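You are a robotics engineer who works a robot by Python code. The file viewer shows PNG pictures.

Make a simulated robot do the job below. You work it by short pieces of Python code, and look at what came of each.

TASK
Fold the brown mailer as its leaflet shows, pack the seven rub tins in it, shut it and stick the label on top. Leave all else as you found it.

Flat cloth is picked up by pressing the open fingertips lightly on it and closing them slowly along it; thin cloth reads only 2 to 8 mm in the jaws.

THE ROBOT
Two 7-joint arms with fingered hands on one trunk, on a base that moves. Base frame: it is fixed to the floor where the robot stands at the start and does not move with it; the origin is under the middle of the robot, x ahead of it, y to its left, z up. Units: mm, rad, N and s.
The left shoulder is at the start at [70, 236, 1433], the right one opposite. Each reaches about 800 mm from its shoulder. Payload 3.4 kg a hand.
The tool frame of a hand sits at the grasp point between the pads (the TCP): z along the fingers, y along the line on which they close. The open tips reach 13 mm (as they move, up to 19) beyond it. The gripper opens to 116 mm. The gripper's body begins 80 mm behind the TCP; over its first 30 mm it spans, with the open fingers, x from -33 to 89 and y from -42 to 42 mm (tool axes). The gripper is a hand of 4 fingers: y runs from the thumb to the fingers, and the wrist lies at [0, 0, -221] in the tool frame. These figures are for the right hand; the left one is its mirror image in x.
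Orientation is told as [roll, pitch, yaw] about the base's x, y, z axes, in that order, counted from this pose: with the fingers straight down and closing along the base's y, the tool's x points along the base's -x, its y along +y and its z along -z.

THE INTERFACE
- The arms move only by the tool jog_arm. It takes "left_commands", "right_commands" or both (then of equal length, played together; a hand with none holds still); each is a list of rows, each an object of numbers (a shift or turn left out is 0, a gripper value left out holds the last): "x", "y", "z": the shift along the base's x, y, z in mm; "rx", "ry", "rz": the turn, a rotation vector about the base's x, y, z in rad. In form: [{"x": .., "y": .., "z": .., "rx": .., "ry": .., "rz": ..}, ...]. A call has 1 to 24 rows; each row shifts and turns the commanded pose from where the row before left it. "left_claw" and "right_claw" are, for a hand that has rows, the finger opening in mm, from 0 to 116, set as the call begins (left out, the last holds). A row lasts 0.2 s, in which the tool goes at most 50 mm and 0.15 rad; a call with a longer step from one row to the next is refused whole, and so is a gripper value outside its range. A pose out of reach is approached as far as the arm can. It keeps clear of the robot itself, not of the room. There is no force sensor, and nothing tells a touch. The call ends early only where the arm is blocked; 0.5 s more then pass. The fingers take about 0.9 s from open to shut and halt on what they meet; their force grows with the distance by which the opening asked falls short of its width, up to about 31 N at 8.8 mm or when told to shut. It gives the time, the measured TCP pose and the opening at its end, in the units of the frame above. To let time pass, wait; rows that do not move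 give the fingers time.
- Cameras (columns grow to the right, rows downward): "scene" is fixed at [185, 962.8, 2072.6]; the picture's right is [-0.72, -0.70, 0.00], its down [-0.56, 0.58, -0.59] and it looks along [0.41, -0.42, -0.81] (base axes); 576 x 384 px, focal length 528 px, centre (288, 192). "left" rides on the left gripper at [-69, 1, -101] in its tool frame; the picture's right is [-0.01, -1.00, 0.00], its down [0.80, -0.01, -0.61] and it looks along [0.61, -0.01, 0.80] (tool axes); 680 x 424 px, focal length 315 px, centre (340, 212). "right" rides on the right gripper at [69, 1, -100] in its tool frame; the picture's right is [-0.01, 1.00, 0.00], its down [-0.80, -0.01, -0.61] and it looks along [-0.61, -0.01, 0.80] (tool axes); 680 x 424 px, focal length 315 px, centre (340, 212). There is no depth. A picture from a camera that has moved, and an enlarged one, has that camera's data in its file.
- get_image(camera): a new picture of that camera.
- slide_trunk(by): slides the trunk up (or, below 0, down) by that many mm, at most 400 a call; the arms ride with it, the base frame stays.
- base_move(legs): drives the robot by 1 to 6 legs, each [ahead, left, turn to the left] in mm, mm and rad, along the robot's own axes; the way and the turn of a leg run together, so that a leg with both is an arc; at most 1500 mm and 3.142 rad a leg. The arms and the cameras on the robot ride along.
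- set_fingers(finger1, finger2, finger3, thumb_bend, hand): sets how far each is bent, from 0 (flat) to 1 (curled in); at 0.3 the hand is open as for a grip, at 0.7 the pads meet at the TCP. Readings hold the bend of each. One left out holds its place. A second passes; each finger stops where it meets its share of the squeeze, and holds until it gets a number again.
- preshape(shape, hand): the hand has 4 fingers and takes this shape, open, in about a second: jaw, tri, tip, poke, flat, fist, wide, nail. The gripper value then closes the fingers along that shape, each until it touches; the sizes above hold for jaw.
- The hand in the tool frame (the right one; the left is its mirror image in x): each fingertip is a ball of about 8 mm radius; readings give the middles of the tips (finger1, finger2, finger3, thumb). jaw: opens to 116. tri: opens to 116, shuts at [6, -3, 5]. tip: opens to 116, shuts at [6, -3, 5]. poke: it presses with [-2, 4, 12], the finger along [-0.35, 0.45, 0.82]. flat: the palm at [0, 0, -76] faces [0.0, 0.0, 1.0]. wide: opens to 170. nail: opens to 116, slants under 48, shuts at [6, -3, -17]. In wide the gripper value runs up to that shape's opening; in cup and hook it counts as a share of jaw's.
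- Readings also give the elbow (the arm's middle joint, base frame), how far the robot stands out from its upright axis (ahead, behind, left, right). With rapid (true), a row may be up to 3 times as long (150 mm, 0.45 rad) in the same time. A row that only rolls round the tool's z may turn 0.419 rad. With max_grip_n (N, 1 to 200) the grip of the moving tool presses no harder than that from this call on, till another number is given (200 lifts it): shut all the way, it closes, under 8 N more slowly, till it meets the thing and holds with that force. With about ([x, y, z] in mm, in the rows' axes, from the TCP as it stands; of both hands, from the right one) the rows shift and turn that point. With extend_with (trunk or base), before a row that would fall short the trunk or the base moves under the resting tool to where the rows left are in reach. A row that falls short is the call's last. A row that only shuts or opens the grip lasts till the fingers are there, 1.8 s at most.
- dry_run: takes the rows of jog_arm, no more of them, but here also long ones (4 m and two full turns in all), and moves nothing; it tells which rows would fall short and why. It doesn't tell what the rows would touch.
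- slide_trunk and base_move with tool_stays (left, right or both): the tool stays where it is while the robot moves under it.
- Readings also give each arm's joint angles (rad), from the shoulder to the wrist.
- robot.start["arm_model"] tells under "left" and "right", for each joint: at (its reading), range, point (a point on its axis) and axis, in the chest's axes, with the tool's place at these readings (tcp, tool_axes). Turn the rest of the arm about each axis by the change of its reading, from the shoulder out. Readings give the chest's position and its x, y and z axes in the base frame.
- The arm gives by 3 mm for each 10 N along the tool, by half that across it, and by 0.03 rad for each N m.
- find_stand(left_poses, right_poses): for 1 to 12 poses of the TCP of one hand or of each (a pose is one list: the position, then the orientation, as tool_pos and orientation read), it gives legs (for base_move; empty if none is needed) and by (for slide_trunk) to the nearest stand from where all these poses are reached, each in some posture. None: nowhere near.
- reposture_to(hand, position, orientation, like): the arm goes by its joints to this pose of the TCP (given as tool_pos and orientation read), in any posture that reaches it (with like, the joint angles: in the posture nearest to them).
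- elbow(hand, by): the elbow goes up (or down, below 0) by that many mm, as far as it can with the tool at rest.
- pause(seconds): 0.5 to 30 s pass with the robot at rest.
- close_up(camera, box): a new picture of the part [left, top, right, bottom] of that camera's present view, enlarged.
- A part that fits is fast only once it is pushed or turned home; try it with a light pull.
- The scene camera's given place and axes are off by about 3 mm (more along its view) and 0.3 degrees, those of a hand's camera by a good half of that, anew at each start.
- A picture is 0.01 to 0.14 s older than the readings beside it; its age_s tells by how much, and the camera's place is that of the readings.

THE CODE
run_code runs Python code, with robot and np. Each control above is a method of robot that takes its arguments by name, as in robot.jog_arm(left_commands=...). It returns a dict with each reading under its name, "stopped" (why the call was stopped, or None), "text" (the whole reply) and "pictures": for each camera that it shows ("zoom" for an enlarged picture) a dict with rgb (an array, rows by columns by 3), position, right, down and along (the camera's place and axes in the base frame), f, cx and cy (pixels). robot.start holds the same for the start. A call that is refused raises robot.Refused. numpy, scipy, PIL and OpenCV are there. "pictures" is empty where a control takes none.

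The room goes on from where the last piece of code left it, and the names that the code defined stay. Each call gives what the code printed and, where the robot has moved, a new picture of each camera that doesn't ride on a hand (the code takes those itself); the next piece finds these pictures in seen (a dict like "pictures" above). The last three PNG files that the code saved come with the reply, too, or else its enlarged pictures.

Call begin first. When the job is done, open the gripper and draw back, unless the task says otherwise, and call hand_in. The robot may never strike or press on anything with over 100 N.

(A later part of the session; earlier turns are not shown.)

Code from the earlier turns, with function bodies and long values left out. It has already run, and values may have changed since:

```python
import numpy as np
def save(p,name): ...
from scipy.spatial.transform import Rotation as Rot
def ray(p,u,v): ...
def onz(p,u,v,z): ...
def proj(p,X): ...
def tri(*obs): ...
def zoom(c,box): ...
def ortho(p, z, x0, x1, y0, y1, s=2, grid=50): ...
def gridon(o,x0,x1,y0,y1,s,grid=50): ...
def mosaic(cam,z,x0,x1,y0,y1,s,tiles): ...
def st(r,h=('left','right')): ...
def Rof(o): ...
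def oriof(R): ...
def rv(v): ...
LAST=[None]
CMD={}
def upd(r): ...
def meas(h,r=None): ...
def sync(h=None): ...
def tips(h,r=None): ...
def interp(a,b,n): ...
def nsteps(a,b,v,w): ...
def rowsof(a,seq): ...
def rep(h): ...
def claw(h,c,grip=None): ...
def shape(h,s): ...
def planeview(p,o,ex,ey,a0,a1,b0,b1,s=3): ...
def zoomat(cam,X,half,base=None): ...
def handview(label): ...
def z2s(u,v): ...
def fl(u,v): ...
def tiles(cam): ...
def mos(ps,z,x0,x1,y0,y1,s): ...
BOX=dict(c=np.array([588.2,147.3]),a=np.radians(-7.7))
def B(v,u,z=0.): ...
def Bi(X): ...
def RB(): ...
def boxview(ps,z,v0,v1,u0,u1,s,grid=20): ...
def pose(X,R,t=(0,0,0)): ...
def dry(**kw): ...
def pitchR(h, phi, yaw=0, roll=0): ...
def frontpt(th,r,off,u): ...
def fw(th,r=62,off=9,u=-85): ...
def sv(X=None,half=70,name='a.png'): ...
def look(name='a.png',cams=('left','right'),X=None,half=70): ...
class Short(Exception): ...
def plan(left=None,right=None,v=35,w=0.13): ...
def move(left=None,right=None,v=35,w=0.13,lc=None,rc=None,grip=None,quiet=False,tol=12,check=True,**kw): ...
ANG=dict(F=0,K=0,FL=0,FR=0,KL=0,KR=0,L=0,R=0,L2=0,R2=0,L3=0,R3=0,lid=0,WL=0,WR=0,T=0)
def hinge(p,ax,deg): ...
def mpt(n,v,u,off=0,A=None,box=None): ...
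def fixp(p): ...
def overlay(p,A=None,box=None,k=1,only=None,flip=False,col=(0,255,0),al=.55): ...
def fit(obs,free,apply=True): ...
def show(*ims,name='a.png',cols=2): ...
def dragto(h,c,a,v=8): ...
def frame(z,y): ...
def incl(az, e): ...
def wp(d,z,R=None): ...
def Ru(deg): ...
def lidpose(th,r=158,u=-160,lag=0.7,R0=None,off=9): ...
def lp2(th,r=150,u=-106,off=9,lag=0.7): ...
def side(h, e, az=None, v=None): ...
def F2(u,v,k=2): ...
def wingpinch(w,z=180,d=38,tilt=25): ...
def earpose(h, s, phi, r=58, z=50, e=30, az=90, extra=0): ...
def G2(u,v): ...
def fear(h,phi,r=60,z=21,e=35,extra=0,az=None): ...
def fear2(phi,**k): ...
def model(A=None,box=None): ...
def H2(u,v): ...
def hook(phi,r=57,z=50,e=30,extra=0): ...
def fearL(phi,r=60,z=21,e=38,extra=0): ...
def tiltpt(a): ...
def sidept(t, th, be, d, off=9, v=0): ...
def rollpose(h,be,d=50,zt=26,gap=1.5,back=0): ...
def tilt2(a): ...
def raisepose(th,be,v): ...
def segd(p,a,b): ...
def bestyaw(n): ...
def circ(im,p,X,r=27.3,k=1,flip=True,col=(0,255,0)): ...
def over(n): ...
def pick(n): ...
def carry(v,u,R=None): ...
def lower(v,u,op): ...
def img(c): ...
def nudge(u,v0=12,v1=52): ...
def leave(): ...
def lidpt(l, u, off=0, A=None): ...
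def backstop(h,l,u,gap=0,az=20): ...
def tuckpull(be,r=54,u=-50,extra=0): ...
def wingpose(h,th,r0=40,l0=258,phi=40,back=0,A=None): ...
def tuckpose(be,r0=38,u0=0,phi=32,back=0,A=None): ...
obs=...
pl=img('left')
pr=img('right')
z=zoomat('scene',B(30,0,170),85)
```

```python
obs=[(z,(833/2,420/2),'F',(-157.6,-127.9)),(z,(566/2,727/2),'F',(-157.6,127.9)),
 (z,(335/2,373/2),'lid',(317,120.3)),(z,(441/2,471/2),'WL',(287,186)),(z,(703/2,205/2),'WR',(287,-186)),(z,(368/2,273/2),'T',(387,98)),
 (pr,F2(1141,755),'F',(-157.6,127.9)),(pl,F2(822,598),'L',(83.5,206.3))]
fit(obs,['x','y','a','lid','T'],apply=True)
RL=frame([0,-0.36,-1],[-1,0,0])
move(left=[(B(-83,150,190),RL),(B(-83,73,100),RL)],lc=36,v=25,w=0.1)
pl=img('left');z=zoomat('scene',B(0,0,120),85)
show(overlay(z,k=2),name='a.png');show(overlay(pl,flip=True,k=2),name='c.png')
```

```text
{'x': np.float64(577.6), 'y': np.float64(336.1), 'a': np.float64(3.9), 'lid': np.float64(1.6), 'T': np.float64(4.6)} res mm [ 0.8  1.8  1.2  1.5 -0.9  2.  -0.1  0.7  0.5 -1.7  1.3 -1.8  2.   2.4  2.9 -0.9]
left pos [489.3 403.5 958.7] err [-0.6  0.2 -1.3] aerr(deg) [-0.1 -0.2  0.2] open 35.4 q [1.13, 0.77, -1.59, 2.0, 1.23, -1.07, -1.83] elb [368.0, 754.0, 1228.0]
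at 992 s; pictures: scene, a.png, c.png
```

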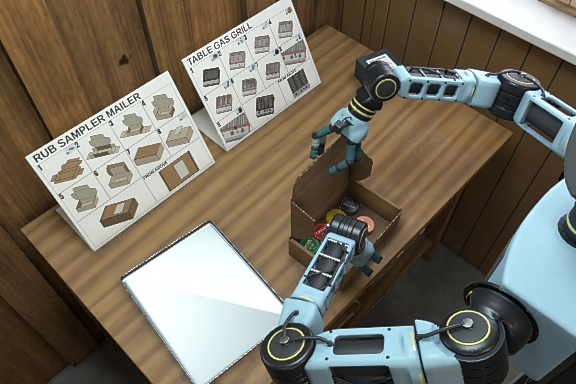

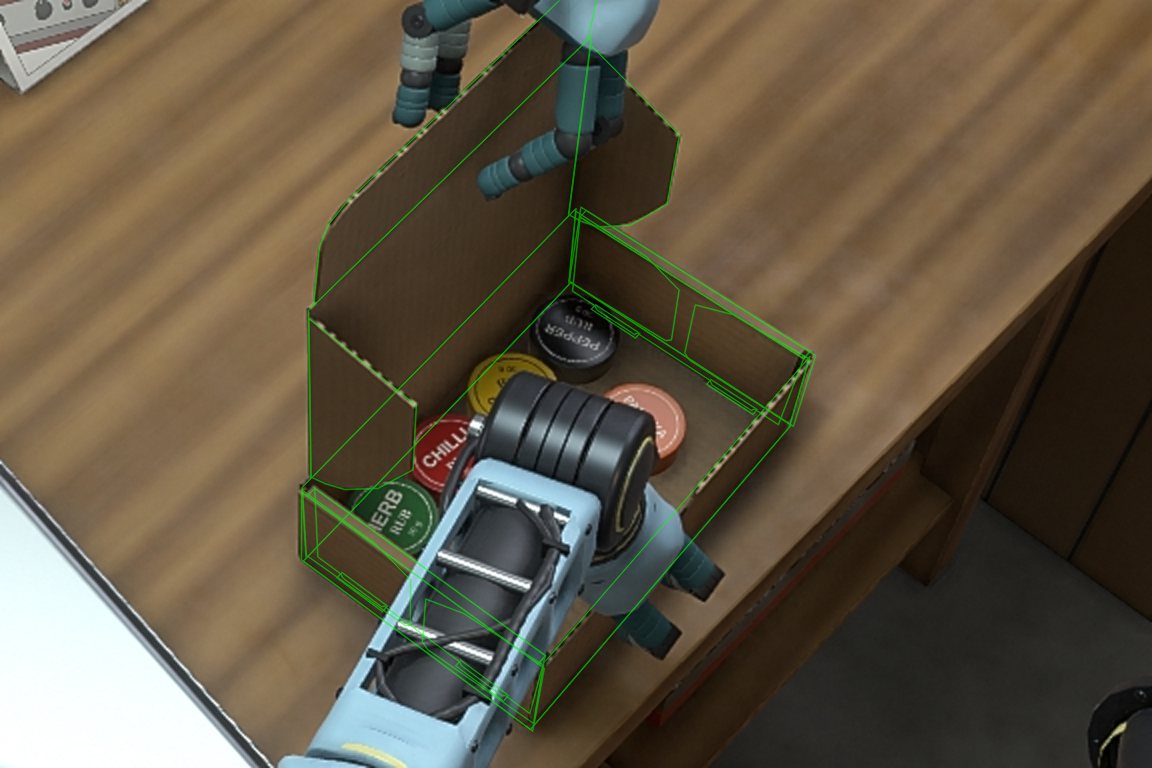

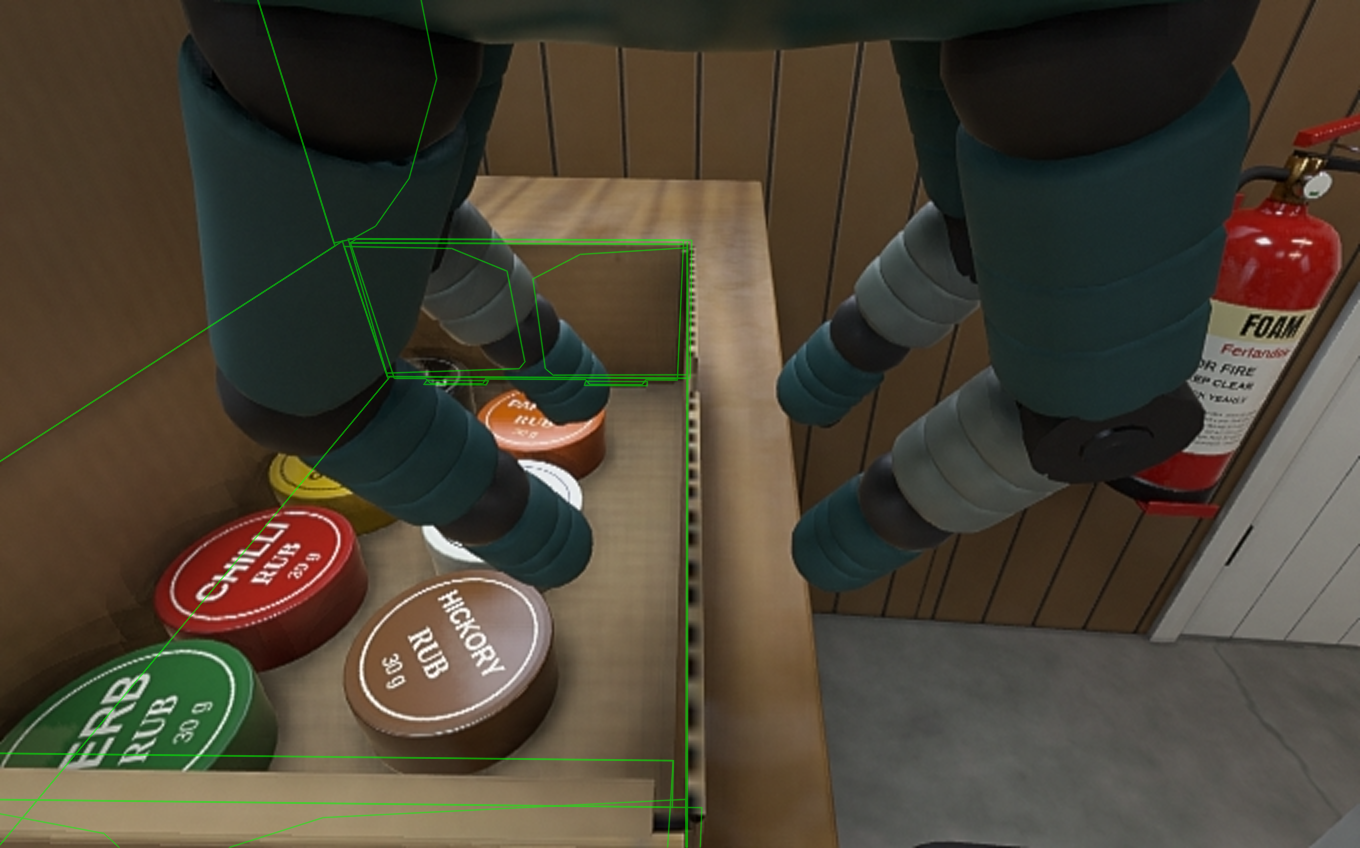

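```python
move(left=(B(-83,53,45),RL),v=15)
print(claw('left',0,200),LAST[0]['left_fingertips'])
ANG['lid']=1.0
move(right=tuckpose(4,r0=40),v=10,w=0.05)
print(claw('right',0,200),LAST[0]['right_fingertips'])
def tuckpose2(be,lead,r0=40,u0=0,phi=32,back=0,A=None):
    # position for tuck angle be, hand turned on by lead degrees
    p,_=tuckpose(be,r0,u0,phi,0,A);_,R=tuckpose(be+lead,r0,u0,phi,0,A)
    return (p-back*R[:,2],R)
move(right=[tuckpose2(t,min(t-4,20)*0.5,A=dict(lid=1-t/30)) for t in range(8,49,4)],v=8,w=0.06)
ANG['T']=48;ANG['lid']=-0.6
print(LAST[0]['right_fingertips'],LAST[0]['left_fingertips']);rep('left')
pr=img('right');z=zoomat('scene',B(30,0,170),85)
show(overlay(z,k=2),name='a.png');show(overlay(pr,flip=True,k=2),name='b.png')
```

```text
left pos [491.3 382.1 904.2] err [ 0.1 -1.3 -0.8] aerr(deg) [-0.1 -0.2  0.2] open 35.4 q [1.04, 0.65, -1.64, 1.84, 1.14, -0.99, -1.84] elb [372.0, 729.0, 1203.0]
1.6 [[-19.3, 6.1, 4.6], [19.4, 6.1, 4.4], [18.8, -5.8, 3.0], [-18.0, -6.8, 2.7]]
right pos [ 664.8  341.5 1135.1] err [-0.3 -0.4 -0.7] aerr(deg) [-0.  -0.1  0.1] open 40.0 q [1.34, 0.39, -1.18, 1.24, 1.66, -1.38, 0.7] elb [428.0, 33.0, 1272.0]
0.5 [[19.2, 5.9, 4.6], [-19.2, 5.5, 3.5], [-19.3, -7.1, 2.8], [19.2, -6.3, 3.8]]
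right pos [ 641.6  340.4 1124.9] err [-1.5 -0.1  0.9] aerr(deg) [ 0.3  0.5 -0.5] open 1.0 q [1.05, 0.78, -1.29, 2.05, 0.57, -0.76, 1.12] elb [358.0, -59.0, 1222.0]
[[19.2, 9.0, 5.6], [-19.0, 3.3, 2.8], [-18.6, -8.6, 3.2], [18.9, -2.6, 1.2]] [[-18.8, 4.2, 4.1], [19.4, 6.1, 4.4], [19.1, -5.9, 4.0], [-17.4, -6.7, 2.6]]
left pos [490.2 382.6 903.5] err [-1.  -0.8 -1.5] aerr(deg) [-0.1 -0.2  0.2] open 1.3 q [1.04, 0.65, -1.64, 1.84, 1.14, -0.99, -1.84] elb [373.0, 730.0, 1196.0]
at 1005 s; pictures: scene, a.png, b.png
```

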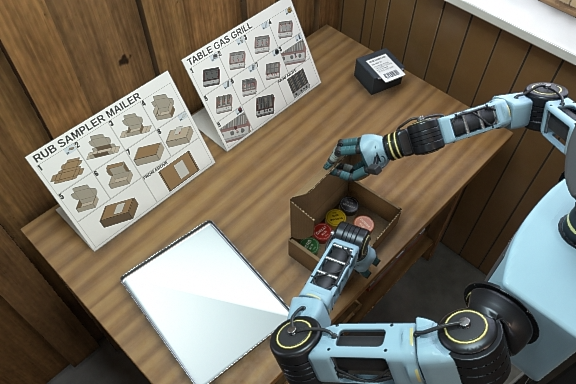

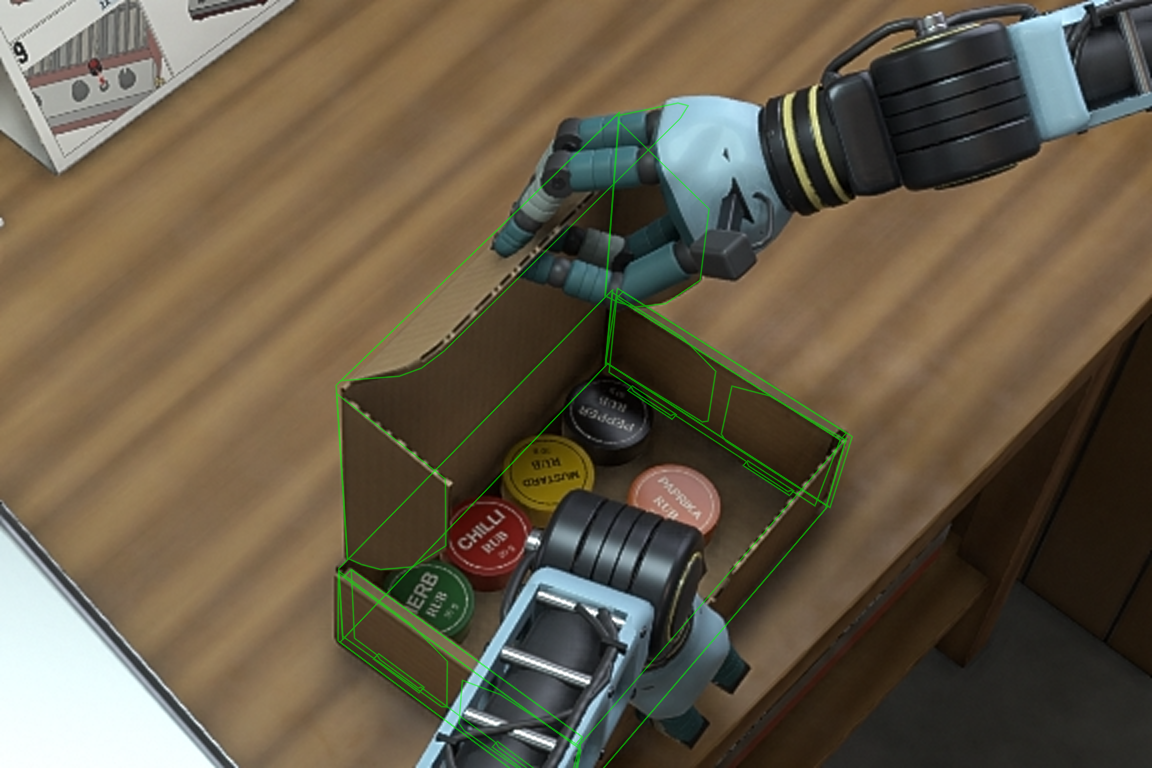

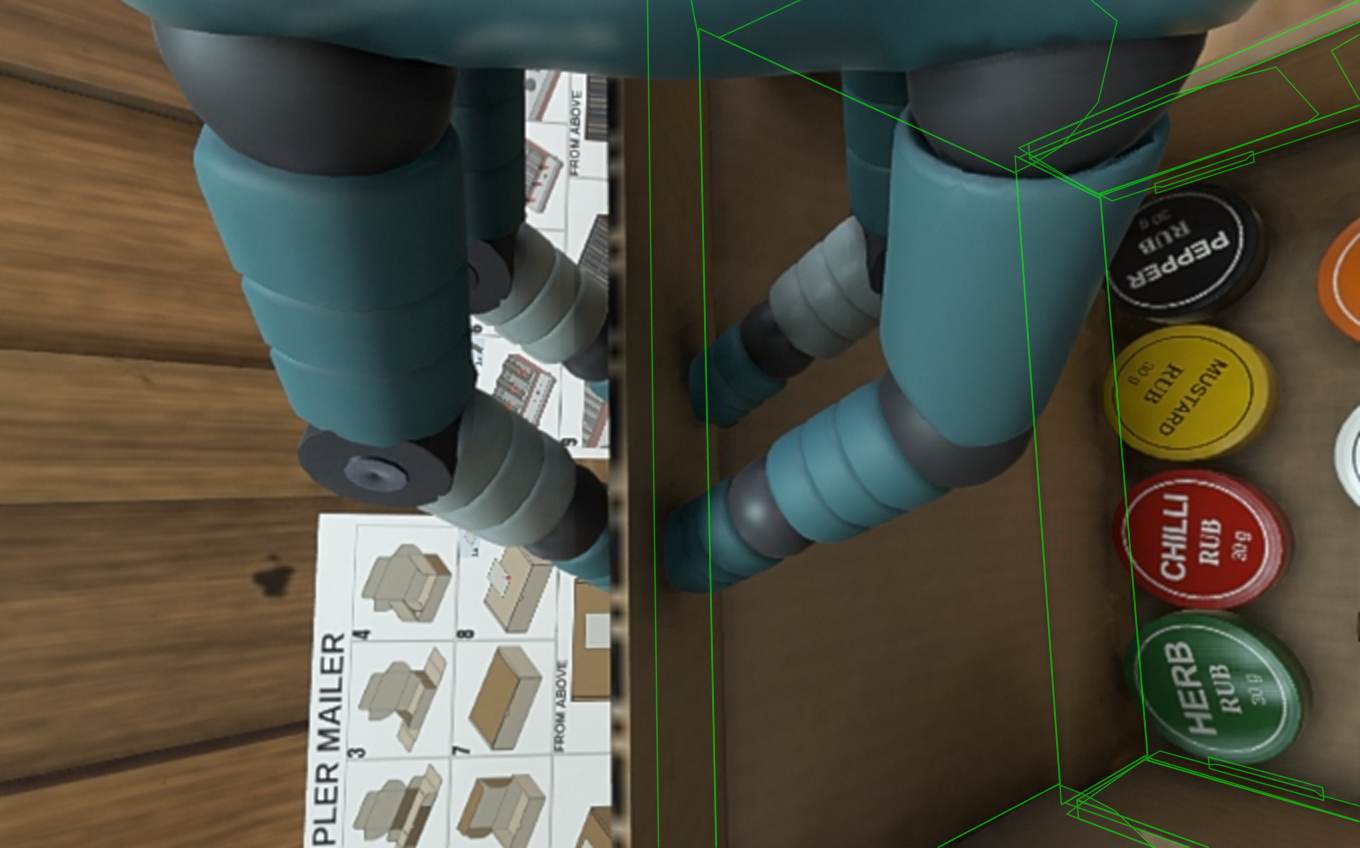

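```python
ths=list(range(52,101,4))
move(right=[tuckpose2(t,10-(t-48)/52*6,A=dict(lid=-0.6)) for t in ths],v=8,w=0.06)
ANG['T']=100
print(LAST[0]['right_fingertips'],LAST[0]['left_fingertips']);rep('left')
pr=img('right');z=zoomat('scene',B(30,0,170),85)
show(overlay(z,k=2),name='a.png');show(overlay(pr,flip=True,k=2),name='b.png')
```

```text
right pos [ 628.6  340.2 1093.7] err [-3.1  0.5  2.8] aerr(deg) [ 0.  -0.2  0.2] open 0.6 q [-0.09, 0.13, -0.4, 1.83, -1.31, 0.22, 1.33] elb [173.0, 87.0, 1047.0]
[[18.8, 6.9, 3.5], [-19.0, 3.3, 2.8], [-18.6, -8.6, 3.2], [18.4, -4.1, 2.8]] [[-18.8, 4.2, 4.1], [19.4, 6.1, 4.4], [19.1, -5.9, 4.0], [-18.1, -7.7, 3.6]]
left pos [490.2 382.3 902.9] err [-1.  -1.1 -2.1] aerr(deg) [-0.1 -0.2  0.2] open 0.2 q [1.04, 0.65, -1.64, 1.83, 1.14, -0.99, -1.84] elb [372.0, 726.0, 1200.0]
at 1011 s; pictures: scene, a.png, b.png
```

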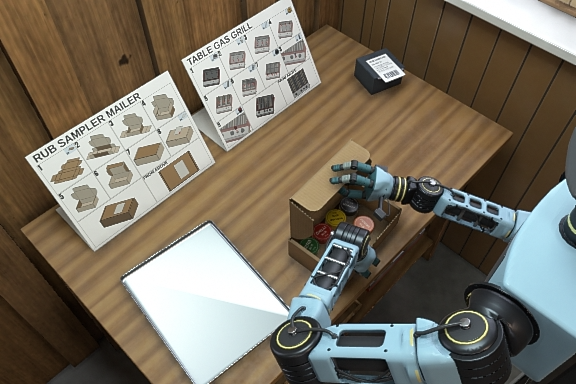

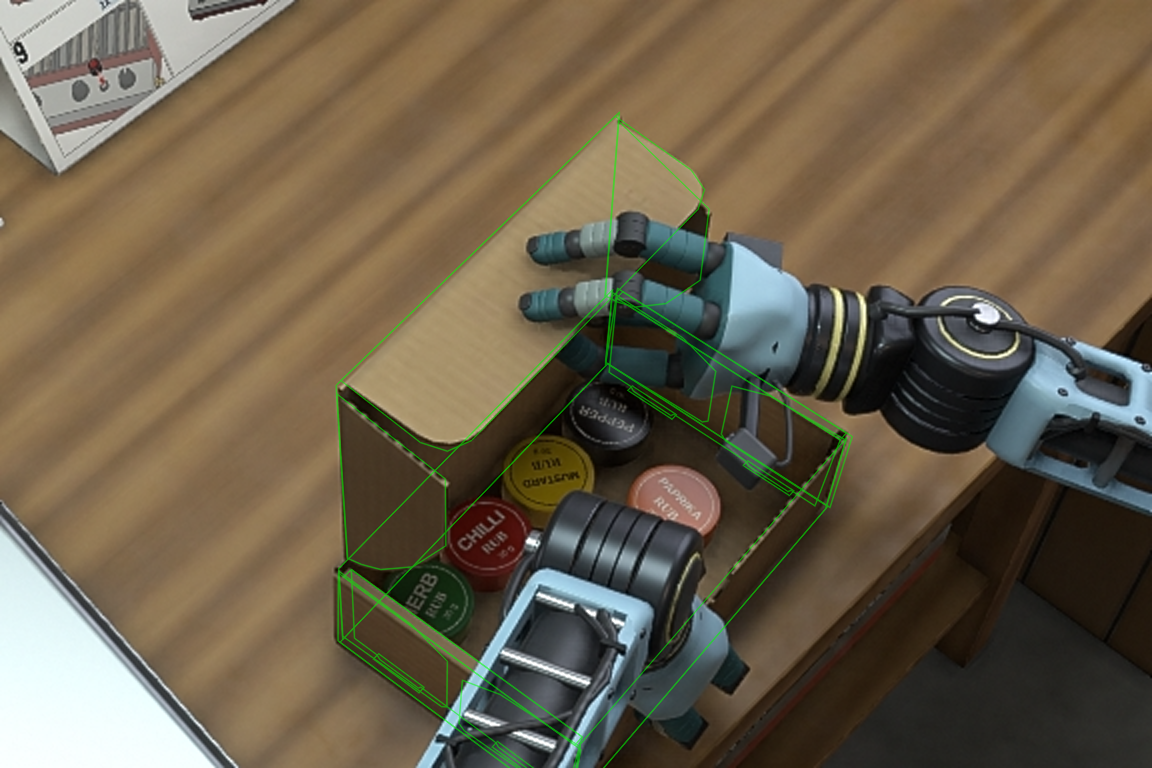

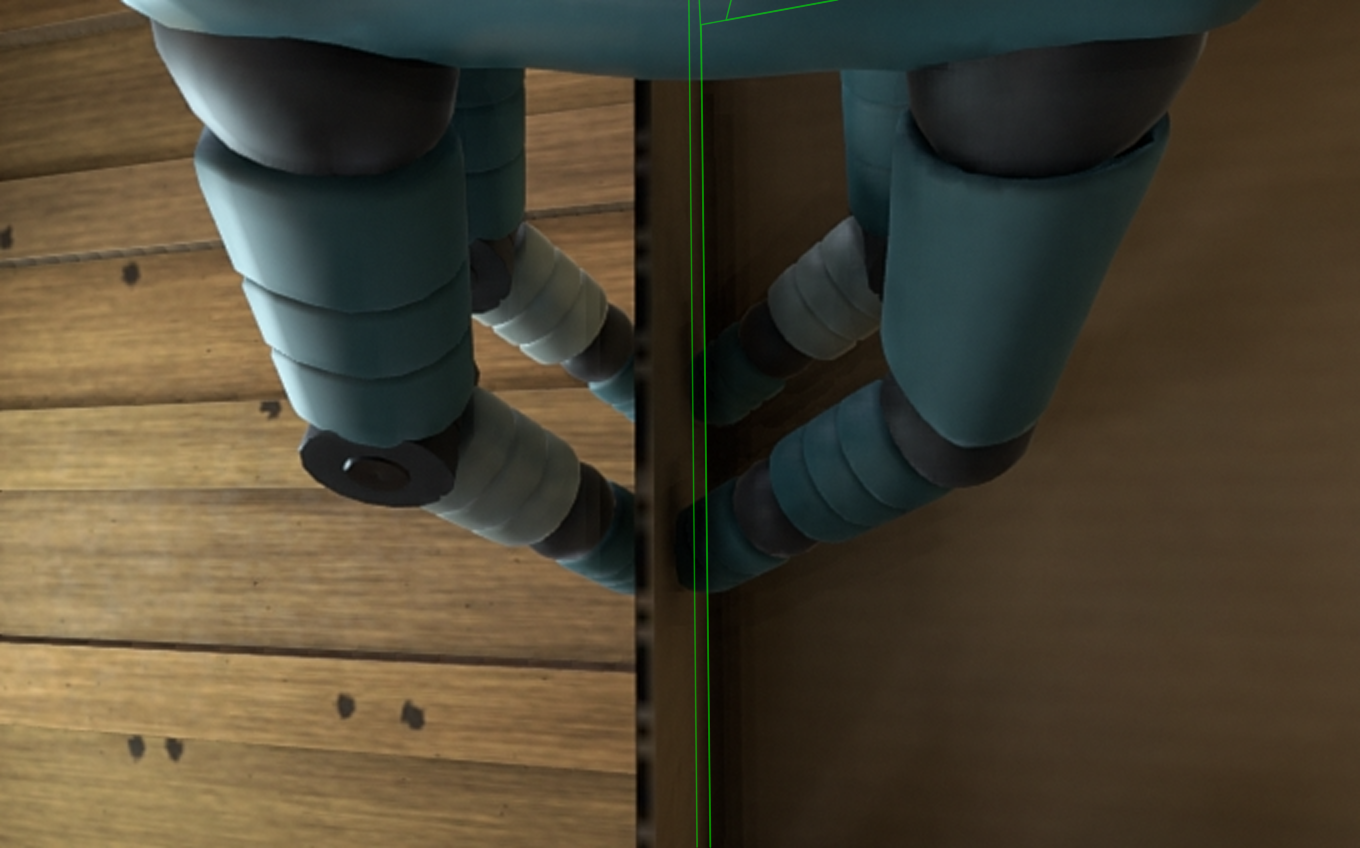

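```python
upd(robot.pause(seconds=2.5))
move(right=[tuckpose2(t,0,A=dict(lid=-0.6)) for t in (95,90,85,80,76)],v=8,w=0.06)
print(claw('right',44))
move(right=tuckpose2(76,0,back=70,A=dict(lid=-0.6)),v=20)
ANG['T']=73
pr=img('right');z=zoomat('scene',B(30,0,170),85)
show(overlay(z,k=2),name='a.png');show(overlay(pr,flip=True,k=2),name='b.png')
```

```text
right pos [ 632.1  337.3 1107.3] err [-1.1 -2.5 -0.2] aerr(deg) [-0.4 -0.1 -0.3] open 0.8 q [0.75, 0.79, -1.23, 2.09, -0.12, -0.61, 1.3] elb [320.0, -61.0, 1173.0]
44.2
right pos [ 578.7  299.  1126. ] err [-0.4  0.   1.1] aerr(deg) [ 0.3 -0.  -0.3] open 44.2 q [0.64, 1.02, -1.16, 2.34, -0.16, -0.62, 1.35] elb [276.0, -106.0, 1195.0]
at 1019 s; pictures: scene, a.png, b.png
```

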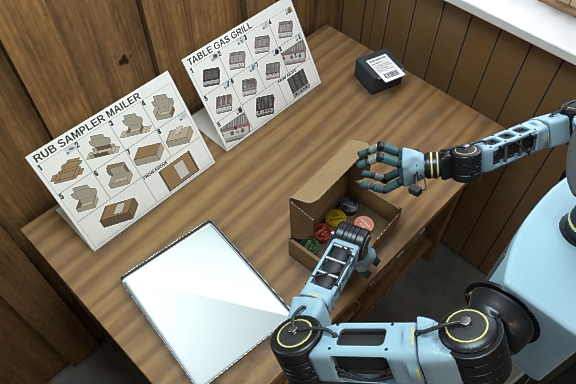

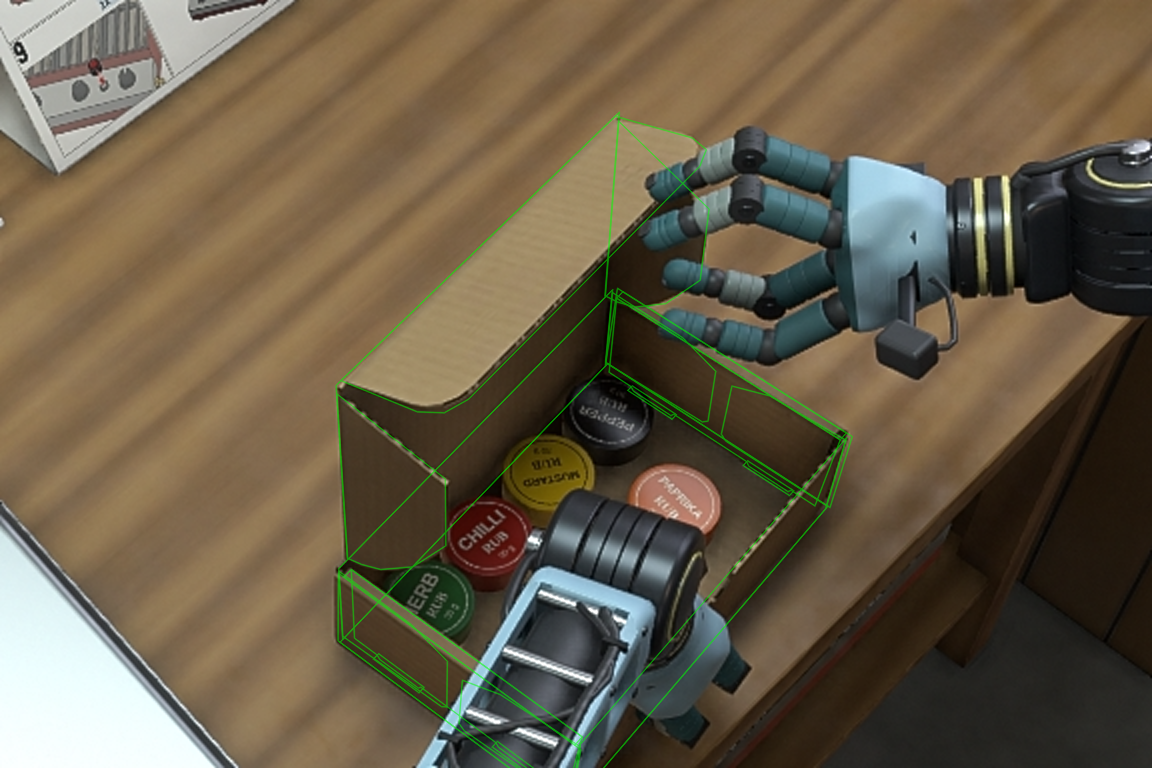

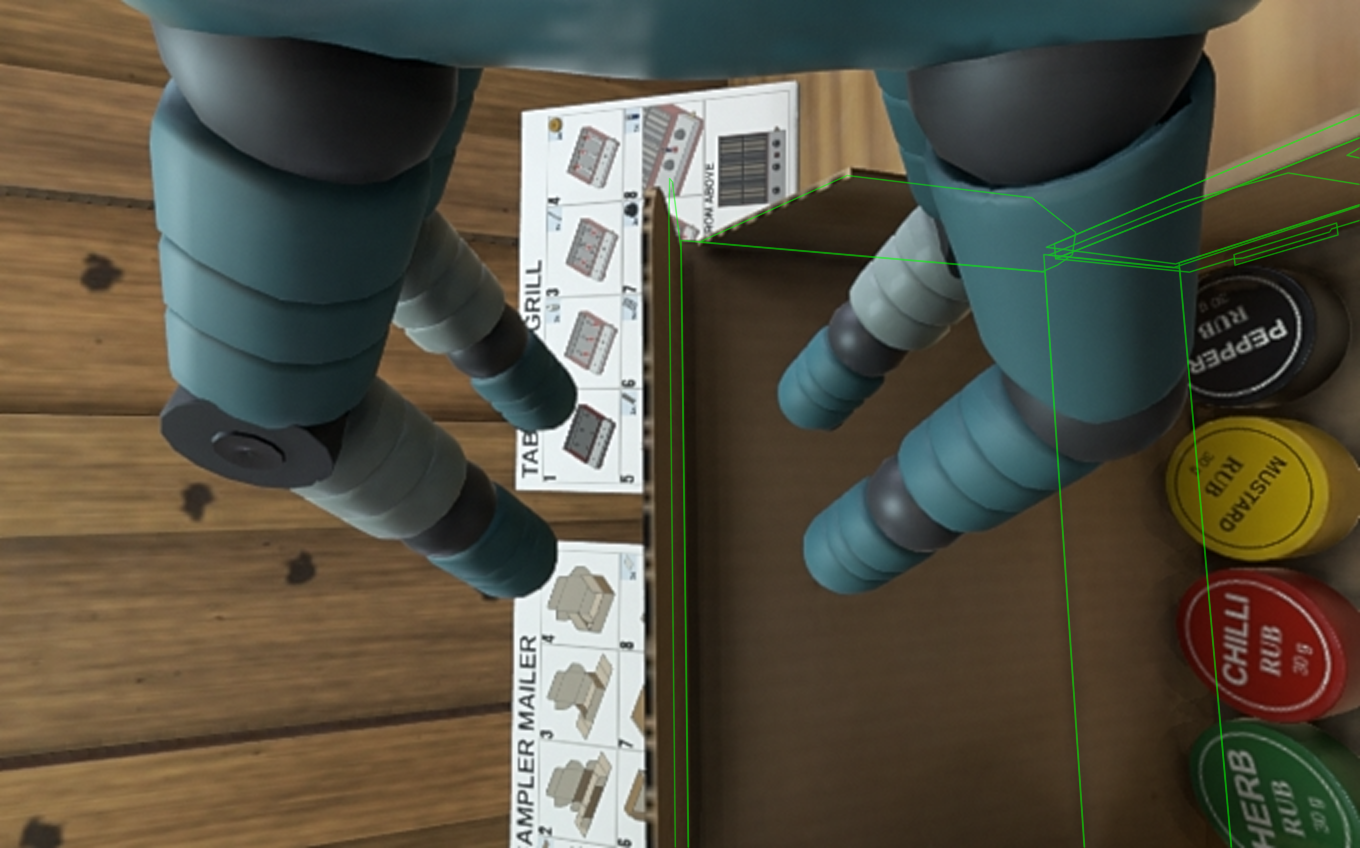

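```python
ANG['T']=68;ANG['lid']=0
dragto('left',(565,340),0.0)
print(claw('left',36))
RL=CMD['left'][1]
move(left=[(CMD['left'][0]-70*RL[:,2],None),(B(-60,190,190),None)],v=20)
def lidpress(al,d,phi,h='left',u=0,gap=0):
    # al: lid angle from upright (world)
    X=lidpt(d,u,-8.85-gap,dict(lid=al+90-ANG['K']))
    return pose(X,pitchR(h,phi),(-19 if h=='left' else 19,0,4.5))
def Bback(v,z,phi=45,u=0):
    return pose(B(v,u,z),pitchR('right',phi),(-19,0,4.5))
print(np.round(pitchR('right',45).T,2),np.round(pitchR('left',0).T,2))
dry(left=[(B(0,200,290),pitchR('left',5,-30)),(B(135,60,300),pitchR('left',0)),lidpress(-2.5,140,0,gap=15)]+[lidpress(a,140-a/5,a*0.25) for a in (0,20,40,60,78)])
dry(right=[(B(-80,-60,220),pitchR('right',55,20)),Bback(-115,120),Bback(-115,50),Bback(-92,50)])
z=zoomat('scene',B(30,0,130),85)
show(overlay(z,k=2),name='a.png')
```

```text
left pos [480.7 390.2 904.1] err [-1.3 -2.8 -0.9] aerr(deg) [ 0.1 -0.1  0.3] open 0.0 q [1.04, 0.69, -1.65, 1.87, 1.16, -0.98, -1.92] elb [369.0, 736.0, 1203.0]
36.9
left pos [ 504.   528.9 1049.2] err [-1.  -1.1 -0.8] aerr(deg) [-0.1 -0.1  0.1] open 37.2 q [1.24, 1.18, -1.41, 2.1, 1.61, -1.23, -2.27] elb [295.0, 824.0, 1286.0]
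[[-0.7  0.  -0.7]
 [ 0.   1.   0. ]
 [ 0.7  0.  -0.7]] [[ 1.  0.  0.]
 [ 0. -1.  0.]
 [ 0.  0. -1.]]
every row is in reach
left fingertips at the last pose, as now bent (base frame): [[530.0, 313.0, 970.0], [566.0, 313.0, 983.0], [566.0, 365.0, 983.0], [530.0, 365.0, 971.0]]
right hand would fall short: row 1, 2 (row 1: joint 4 at its end (1 is at the shoulder); short by 48.0 mm and 0.716 rad; another posture of the arm reaches the last pose; with extend_with the robot looks for a place from which the rows are in reach)
right fingertips at the last pose, as now bent (base frame): [[446.0, 369.0, 883.0], [473.0, 369.0, 909.0], [473.0, 309.0, 909.0], [446.0, 309.0, 883.0]]
at 1025 s; pictures: scene, a.png
```

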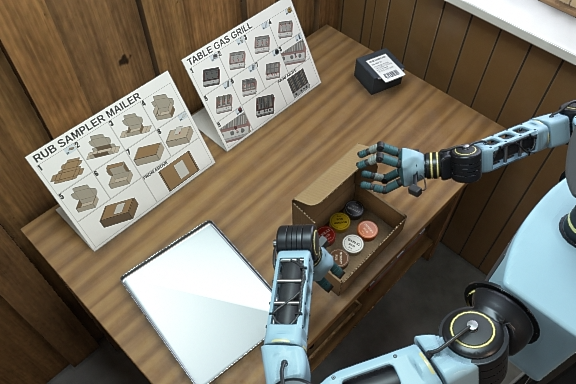

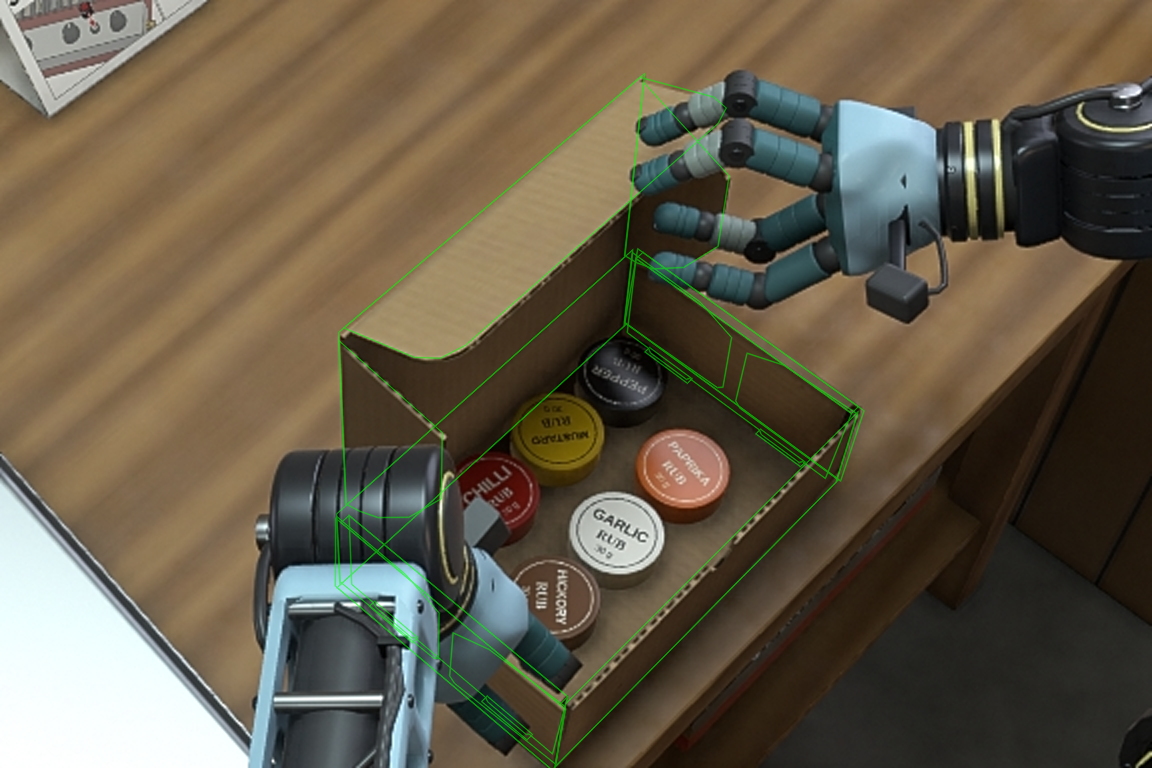

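```python
move(left=[(B(0,215,290),pitchR('left',5,-30)),(B(140,90,300),pitchR('left',0,-5)),(B(142,0,290),pitchR('left',0)),lidpress(-2.5,140,0,gap=15)],lc=72,v=25,w=0.1)
wp=[(B(-10,-30,200),Rot.from_matrix(CMD['right'][1]).as_matrix()),(B(-35,-15,150),pitchR('right',45,25)),Bback(-112,125),Bback(-112,50)]
dry(right=wp)
move(right=wp,rc=80,v=22,w=0.1)
pl=img('left');pr=img('right');z=zoomat('scene',B(30,0,130),85)
show(overlay(z,k=2),name='a.png');show(overlay(pl,flip=True),overlay(pr,flip=True),name='b.png')
```

```text
DRY: left hand would fall short: row 23 (row 23: the arm is stretched; short by 23.0 mm and 0.017 rad; no clear posture reaches the last pose from here; it does with the base 100.0 mm ahead and 0.0 to the left; it does with the tool turned by [0.0, -0.262, 0.0] rad about the base axes; with extend_with the robot looks for a place from which the rows are in reach)
left fingertips at the last pose, as now bent (base frame): [[686.0, 313.0, 1120.0], [724.0, 313.0, 1121.0], [724.0, 365.0, 1121.0], [686.0, 365.0, 1121.0]]
Traceback (most recent call last):
  File "code144", line 1, in <module>
    move(left=[(B(0,215,290),pitchR('left',5,-30)),(B(140,90,300),pitchR('left',0,-5)),(B(142,0,290),pitchR('left',0)),lidpress(-2.5,140,0,gap=15)],lc=72,v=25,w=0.1)
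    ~~~~^^^^^^^^^^^^^^^^^^^^^^^^^^^^^^^^^^^^^^^^^^^^^^^^^^^^^^^^^^^^^^^^^^^^^^^^^^^^^^^^^^^^^^^^^^^^^^^^^^^^^^^^^^^^^^^^^^^^^^^^^^^^^^^^^^^^^^^^^^^^^^^^^^^^^^^^^^^^^
  File "code19", line 29, in move
    print('DRY:',t[:900]);raise Short()
                          ^^^^^^^^^^^^^
Short
at 1025 s; pictures: scene
```

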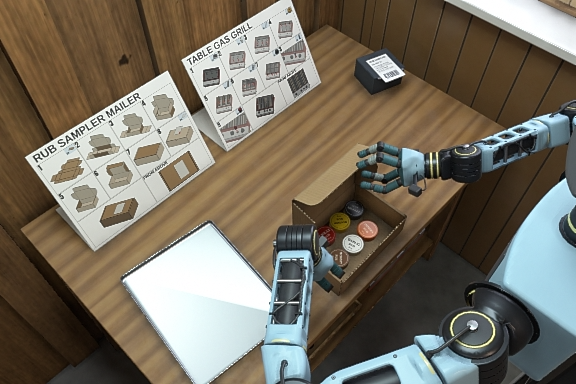

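```python
wp=[(B(-10,-30,200),CMD['right'][1]),(B(-35,-15,150),pitchR('right',45,25)),Bback(-112,125),Bback(-112,50)]
move(right=wp,rc=80,v=22,w=0.1)
move(left=(B(0,215,240),pitchR('left',5,-40)),v=25,w=0.1)
r=upd(robot.base_move(legs=[[60,0,0]],tool_stays='both'));print(r['text'][:200],r['robot x, y, heading'],r['stopped'])
rep('left');rep('right')
```

```text
right pos [435.6 339.5 900.1] err [-0.8 -0.5  0.4] aerr(deg) [0.  0.1 0. ] open 80.6 q [0.88, 0.29, -2.0, 1.99, -0.04, -1.69, 0.41] elb [371.0, 61.0, 1136.0]
left pos [ 564.9  553.8 1098.6] err [-0.1 -1.2 -1.4] aerr(deg) [-0.5 -0.3  0.1] open 37.2 q [1.45, 0.98, -1.44, 1.93, 1.49, -1.53, -1.32] elb [346.0, 794.0, 1304.0]
t: 1038.3
left_tool_pos: [564.0, 553.8, 1099.1]
left_orientation: [0.001, 0.096, 2.445]
left_opening: 37.2
left_shape: jaw
left_bend: [0.58, 0.58, 0.58, 0.57]
left_fingertips: [[-18.6, 25.8, 4.5], [19 [156.4, 343.1, -0.001] None
left pos [ 564.   553.8 1099.1] err [-1.  -1.2 -0.9] aerr(deg) [-0.4 -0.3  0.1] open 37.2 q [1.43, 1.12, -1.42, 2.19, 1.5, -1.54, -1.2] elb [376.0, 817.0, 1303.0]
right pos [434.6 340.1 900.6] err [-1.8  0.1  0.9] aerr(deg) [0.  0.1 0. ] open 80.6 q [0.79, 0.23, -2.09, 2.05, -0.11, -1.84, 0.48] elb [416.0, 73.0, 1118.0]
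at 1038 s; pictures: scene
```

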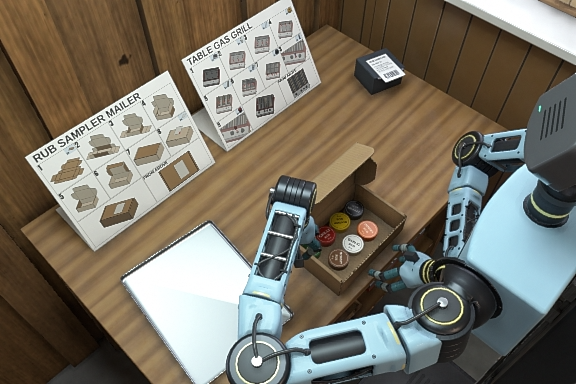

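```python
print([np.round(j['range'],2).tolist() for j in (robot.start['arm_model']['right']['joints'] if 'joints' in robot.start['arm_model']['right'] else [])] or robot.start['arm_model']['right'])
move(left=[(B(30,205,290),pitchR('left',5,-30)),(B(135,100,300),pitchR('left',3,-5)),(B(140,0,290),pitchR('left',3)),lidpress(-2.5,140,0,gap=14)],lc=72,v=25,w=0.1)
pl=img('left');pr=img('right');z=zoomat('scene',B(30,0,130),85)
show(overlay(z,k=2),name='a.png');show(overlay(pl,flip=True),overlay(pr,flip=True),name='b.png')
```

```text
{'at': [0.77929, 0.39095, -1.2336, 1.68756, 0.85294, -1.62368, -0.42237], 'range': [[-1.15192, 2.96706], [-0.40143, 2.56563], [-2.56563, 2.56563], [0.03491, 2.51327], [-2.86234, 2.86234], [-2.00713, 2.00713], [-3.00197, 3.00197]], 'point': [[66.8, -170.4, 0.1], [66.8, -237.3, 0.0], [120.2, -268.5, -53.8], [258.9, -316.4, -180.1], [318.8, -235.8, -193.5], [403.2, -47.9, -182.2], [403.4, -47.8, -237.2]], 'axis': [[0.0, -1.0, -0.0008], [-0.7098, 0.0006, -0.7044], [0.6513, -0.3806, -0.6565], [0.5809, -0.3066, 0.754], [0.4091, 0.9108, 0.0551], [0.9121, -0.4098, 0.003], [0.0037, 0.0009, -1.0]], 'slides': [False, False, False, False, False, False, False], 'tcp': [404.0, -47.7, -403.6], 'tool_axes': [[-1.0, -0.0001, -0.0037], [-0.0001, 1.0, 0.0009], [0.0037, 0.0009, -1.0]]}
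left pos [ 698.6  336.4 1079.8] err [ 0.4 -3.6 -0.1] aerr(deg) [ 0.3 -0.6  0.3] open 70.5 q [1.47, 0.08, -1.48, 1.08, 1.43, -1.59, -0.57] elb [506.0, 578.0, 1302.0]
at 1043 s; pictures: scene, a.png, b.png
```

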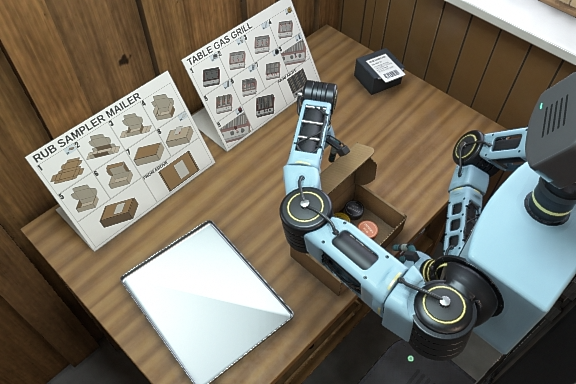

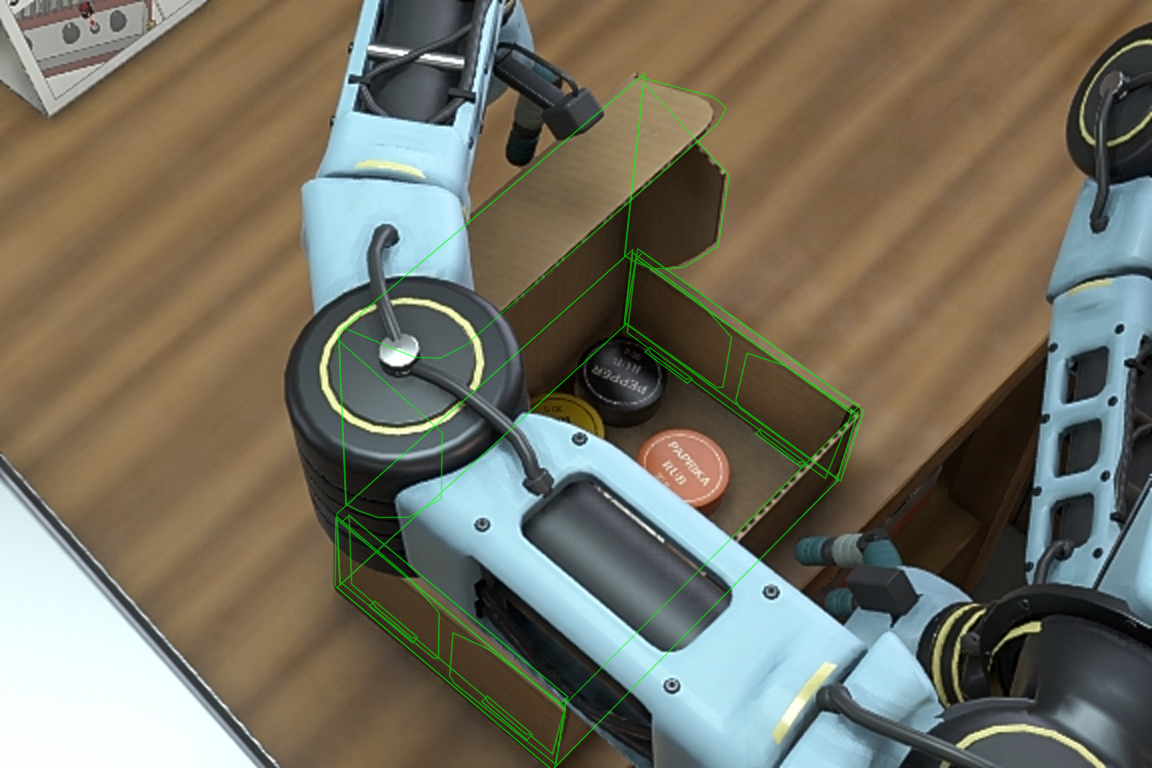

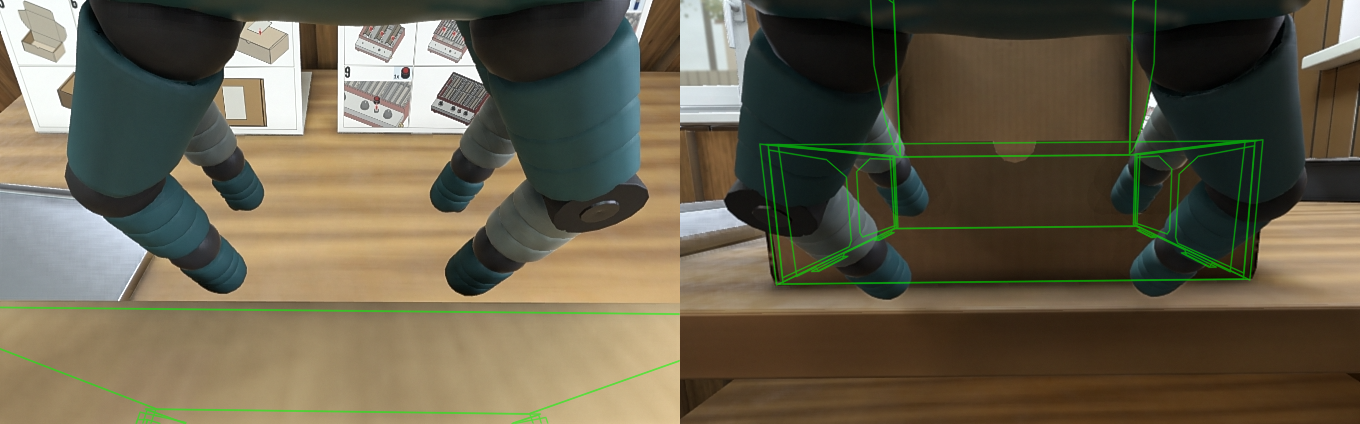

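```python
move(right=Bback(-93.5,50),v=8)
move(left=[lidpress(a,140-max(a,0)/5,max(a,0)*0.25) for a in (-3,0,5,10,15,20,25,30)],v=8,w=0.05)
ANG['lid']=32.5
pl=img('left');pr=img('right');z=zoomat('scene',B(0,0,130),85)
show(overlay(z,k=2),name='a.png');show(overlay(pl,flip=True),overlay(pr,flip=True),name='b.png')
```

```text
right pos [453.7 338.9 900.1] err [-1.2 -1.1  0.4] aerr(deg) [0.1 0.1 0.1] open 79.8 q [0.82, 0.25, -2.06, 2.02, -0.1, -1.78, 0.46] elb [418.0, 70.0, 1125.0]
left pos [ 609.7  339.8 1064.9] err [ 0.5 -0.2  1. ] aerr(deg) [-0.1 -0.6  0.2] open 70.6 q [1.46, 0.28, -1.57, 1.69, 1.32, -1.54, -0.15] elb [501.0, 632.0, 1294.0]
at 1048 s; pictures: scene, a.png, b.png
```

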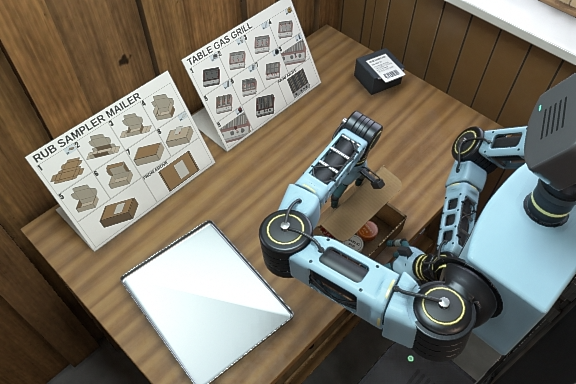

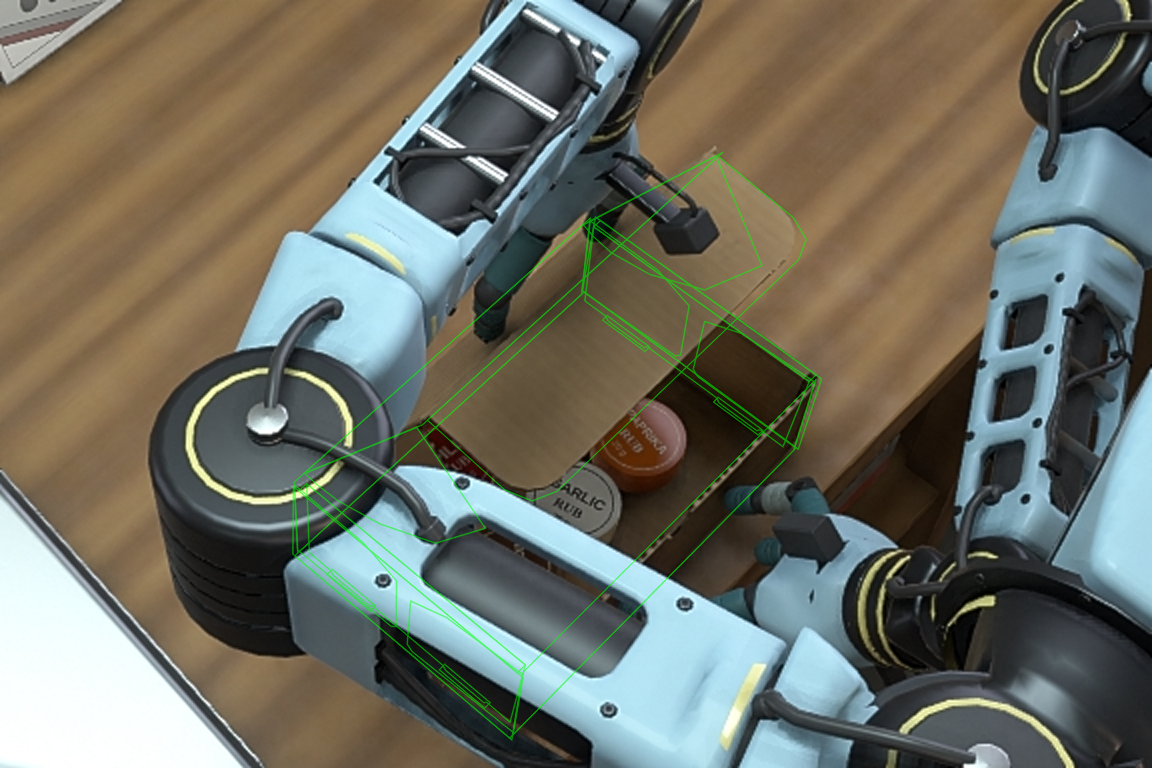

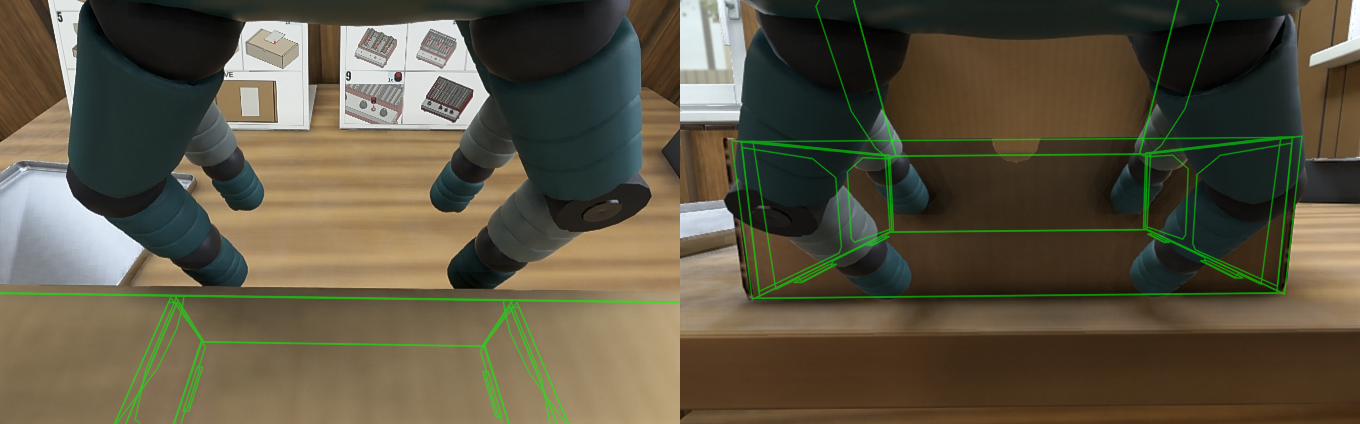

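```python
move(left=[lidpress(a,140-max(a,0)/5,max(a,0)*0.25) for a in (34,38,42)],v=8,w=0.05)
ANG['lid']=44
dry(right=[Bback(-125,55),(B(-150,0,110),pitchR('right',38))])
move(right=[Bback(-125,55),(B(-150,0,110),pitchR('right',38))],rc=116,v=20,w=0.08)
pl=img('left');pr=img('right');z=zoomat('scene',B(0,0,130),85)
show(overlay(z,k=2),name='a.png');show(overlay(pr,flip=True,k=2,al=0.3),name='b.png')
```

```text
left pos [ 586.8  339.4 1047.8] err [ 0.1 -0.6 -0.3] aerr(deg) [-0.2 -0.2  0.4] open 70.7 q [1.44, 0.31, -1.61, 1.82, 1.24, -1.51, -0.04] elb [499.0, 640.0, 1281.0]
right hand would fall short: row 2 (row 2: the arm would meet the robot's body; short by 15.0 mm and 0.035 rad; the last pose is in reach with the trunk moved by 50.0 mm; with extend_with the robot looks for a place from which the rows are in reach)
right fingertips at the last pose, as now bent (base frame): [[402.0, 388.0, 955.0], [432.0, 388.0, 978.0], [432.0, 292.0, 978.0], [402.0, 292.0, 955.0]]
DRY: right hand would fall short: row 6 (row 6: the arm would meet the robot's body; short by 14.0 mm and 0.035 rad; the last pose is in reach with the trunk moved by 50.0 mm; with extend_with the robot looks for a place from which the rows are in reach)
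right fingertips at the last pose, as now bent (base frame): [[402.0, 388.0, 955.0], [432.0, 388.0, 978.0], [432.0, 292.0, 978.0], [402.0, 292.0, 955.0]]
Traceback (most recent call last):
  File "code148", line 4, in <module>
    move(right=[Bback(-125,55),(B(-150,0,110),pitchR('right',38))],rc=116,v=20,w=0.08)
    ~~~~^^^^^^^^^^^^^^^^^^^^^^^^^^^^^^^^^^^^^^^^^^^^^^^^^^^^^^^^^^^^^^^^^^^^^^^^^^^^^^
  File "code19", line 29, in move
    print('DRY:',t[:900]);raise Short()
                          ^^^^^^^^^^^^^
Short
at 1050 s; pictures: scene
```

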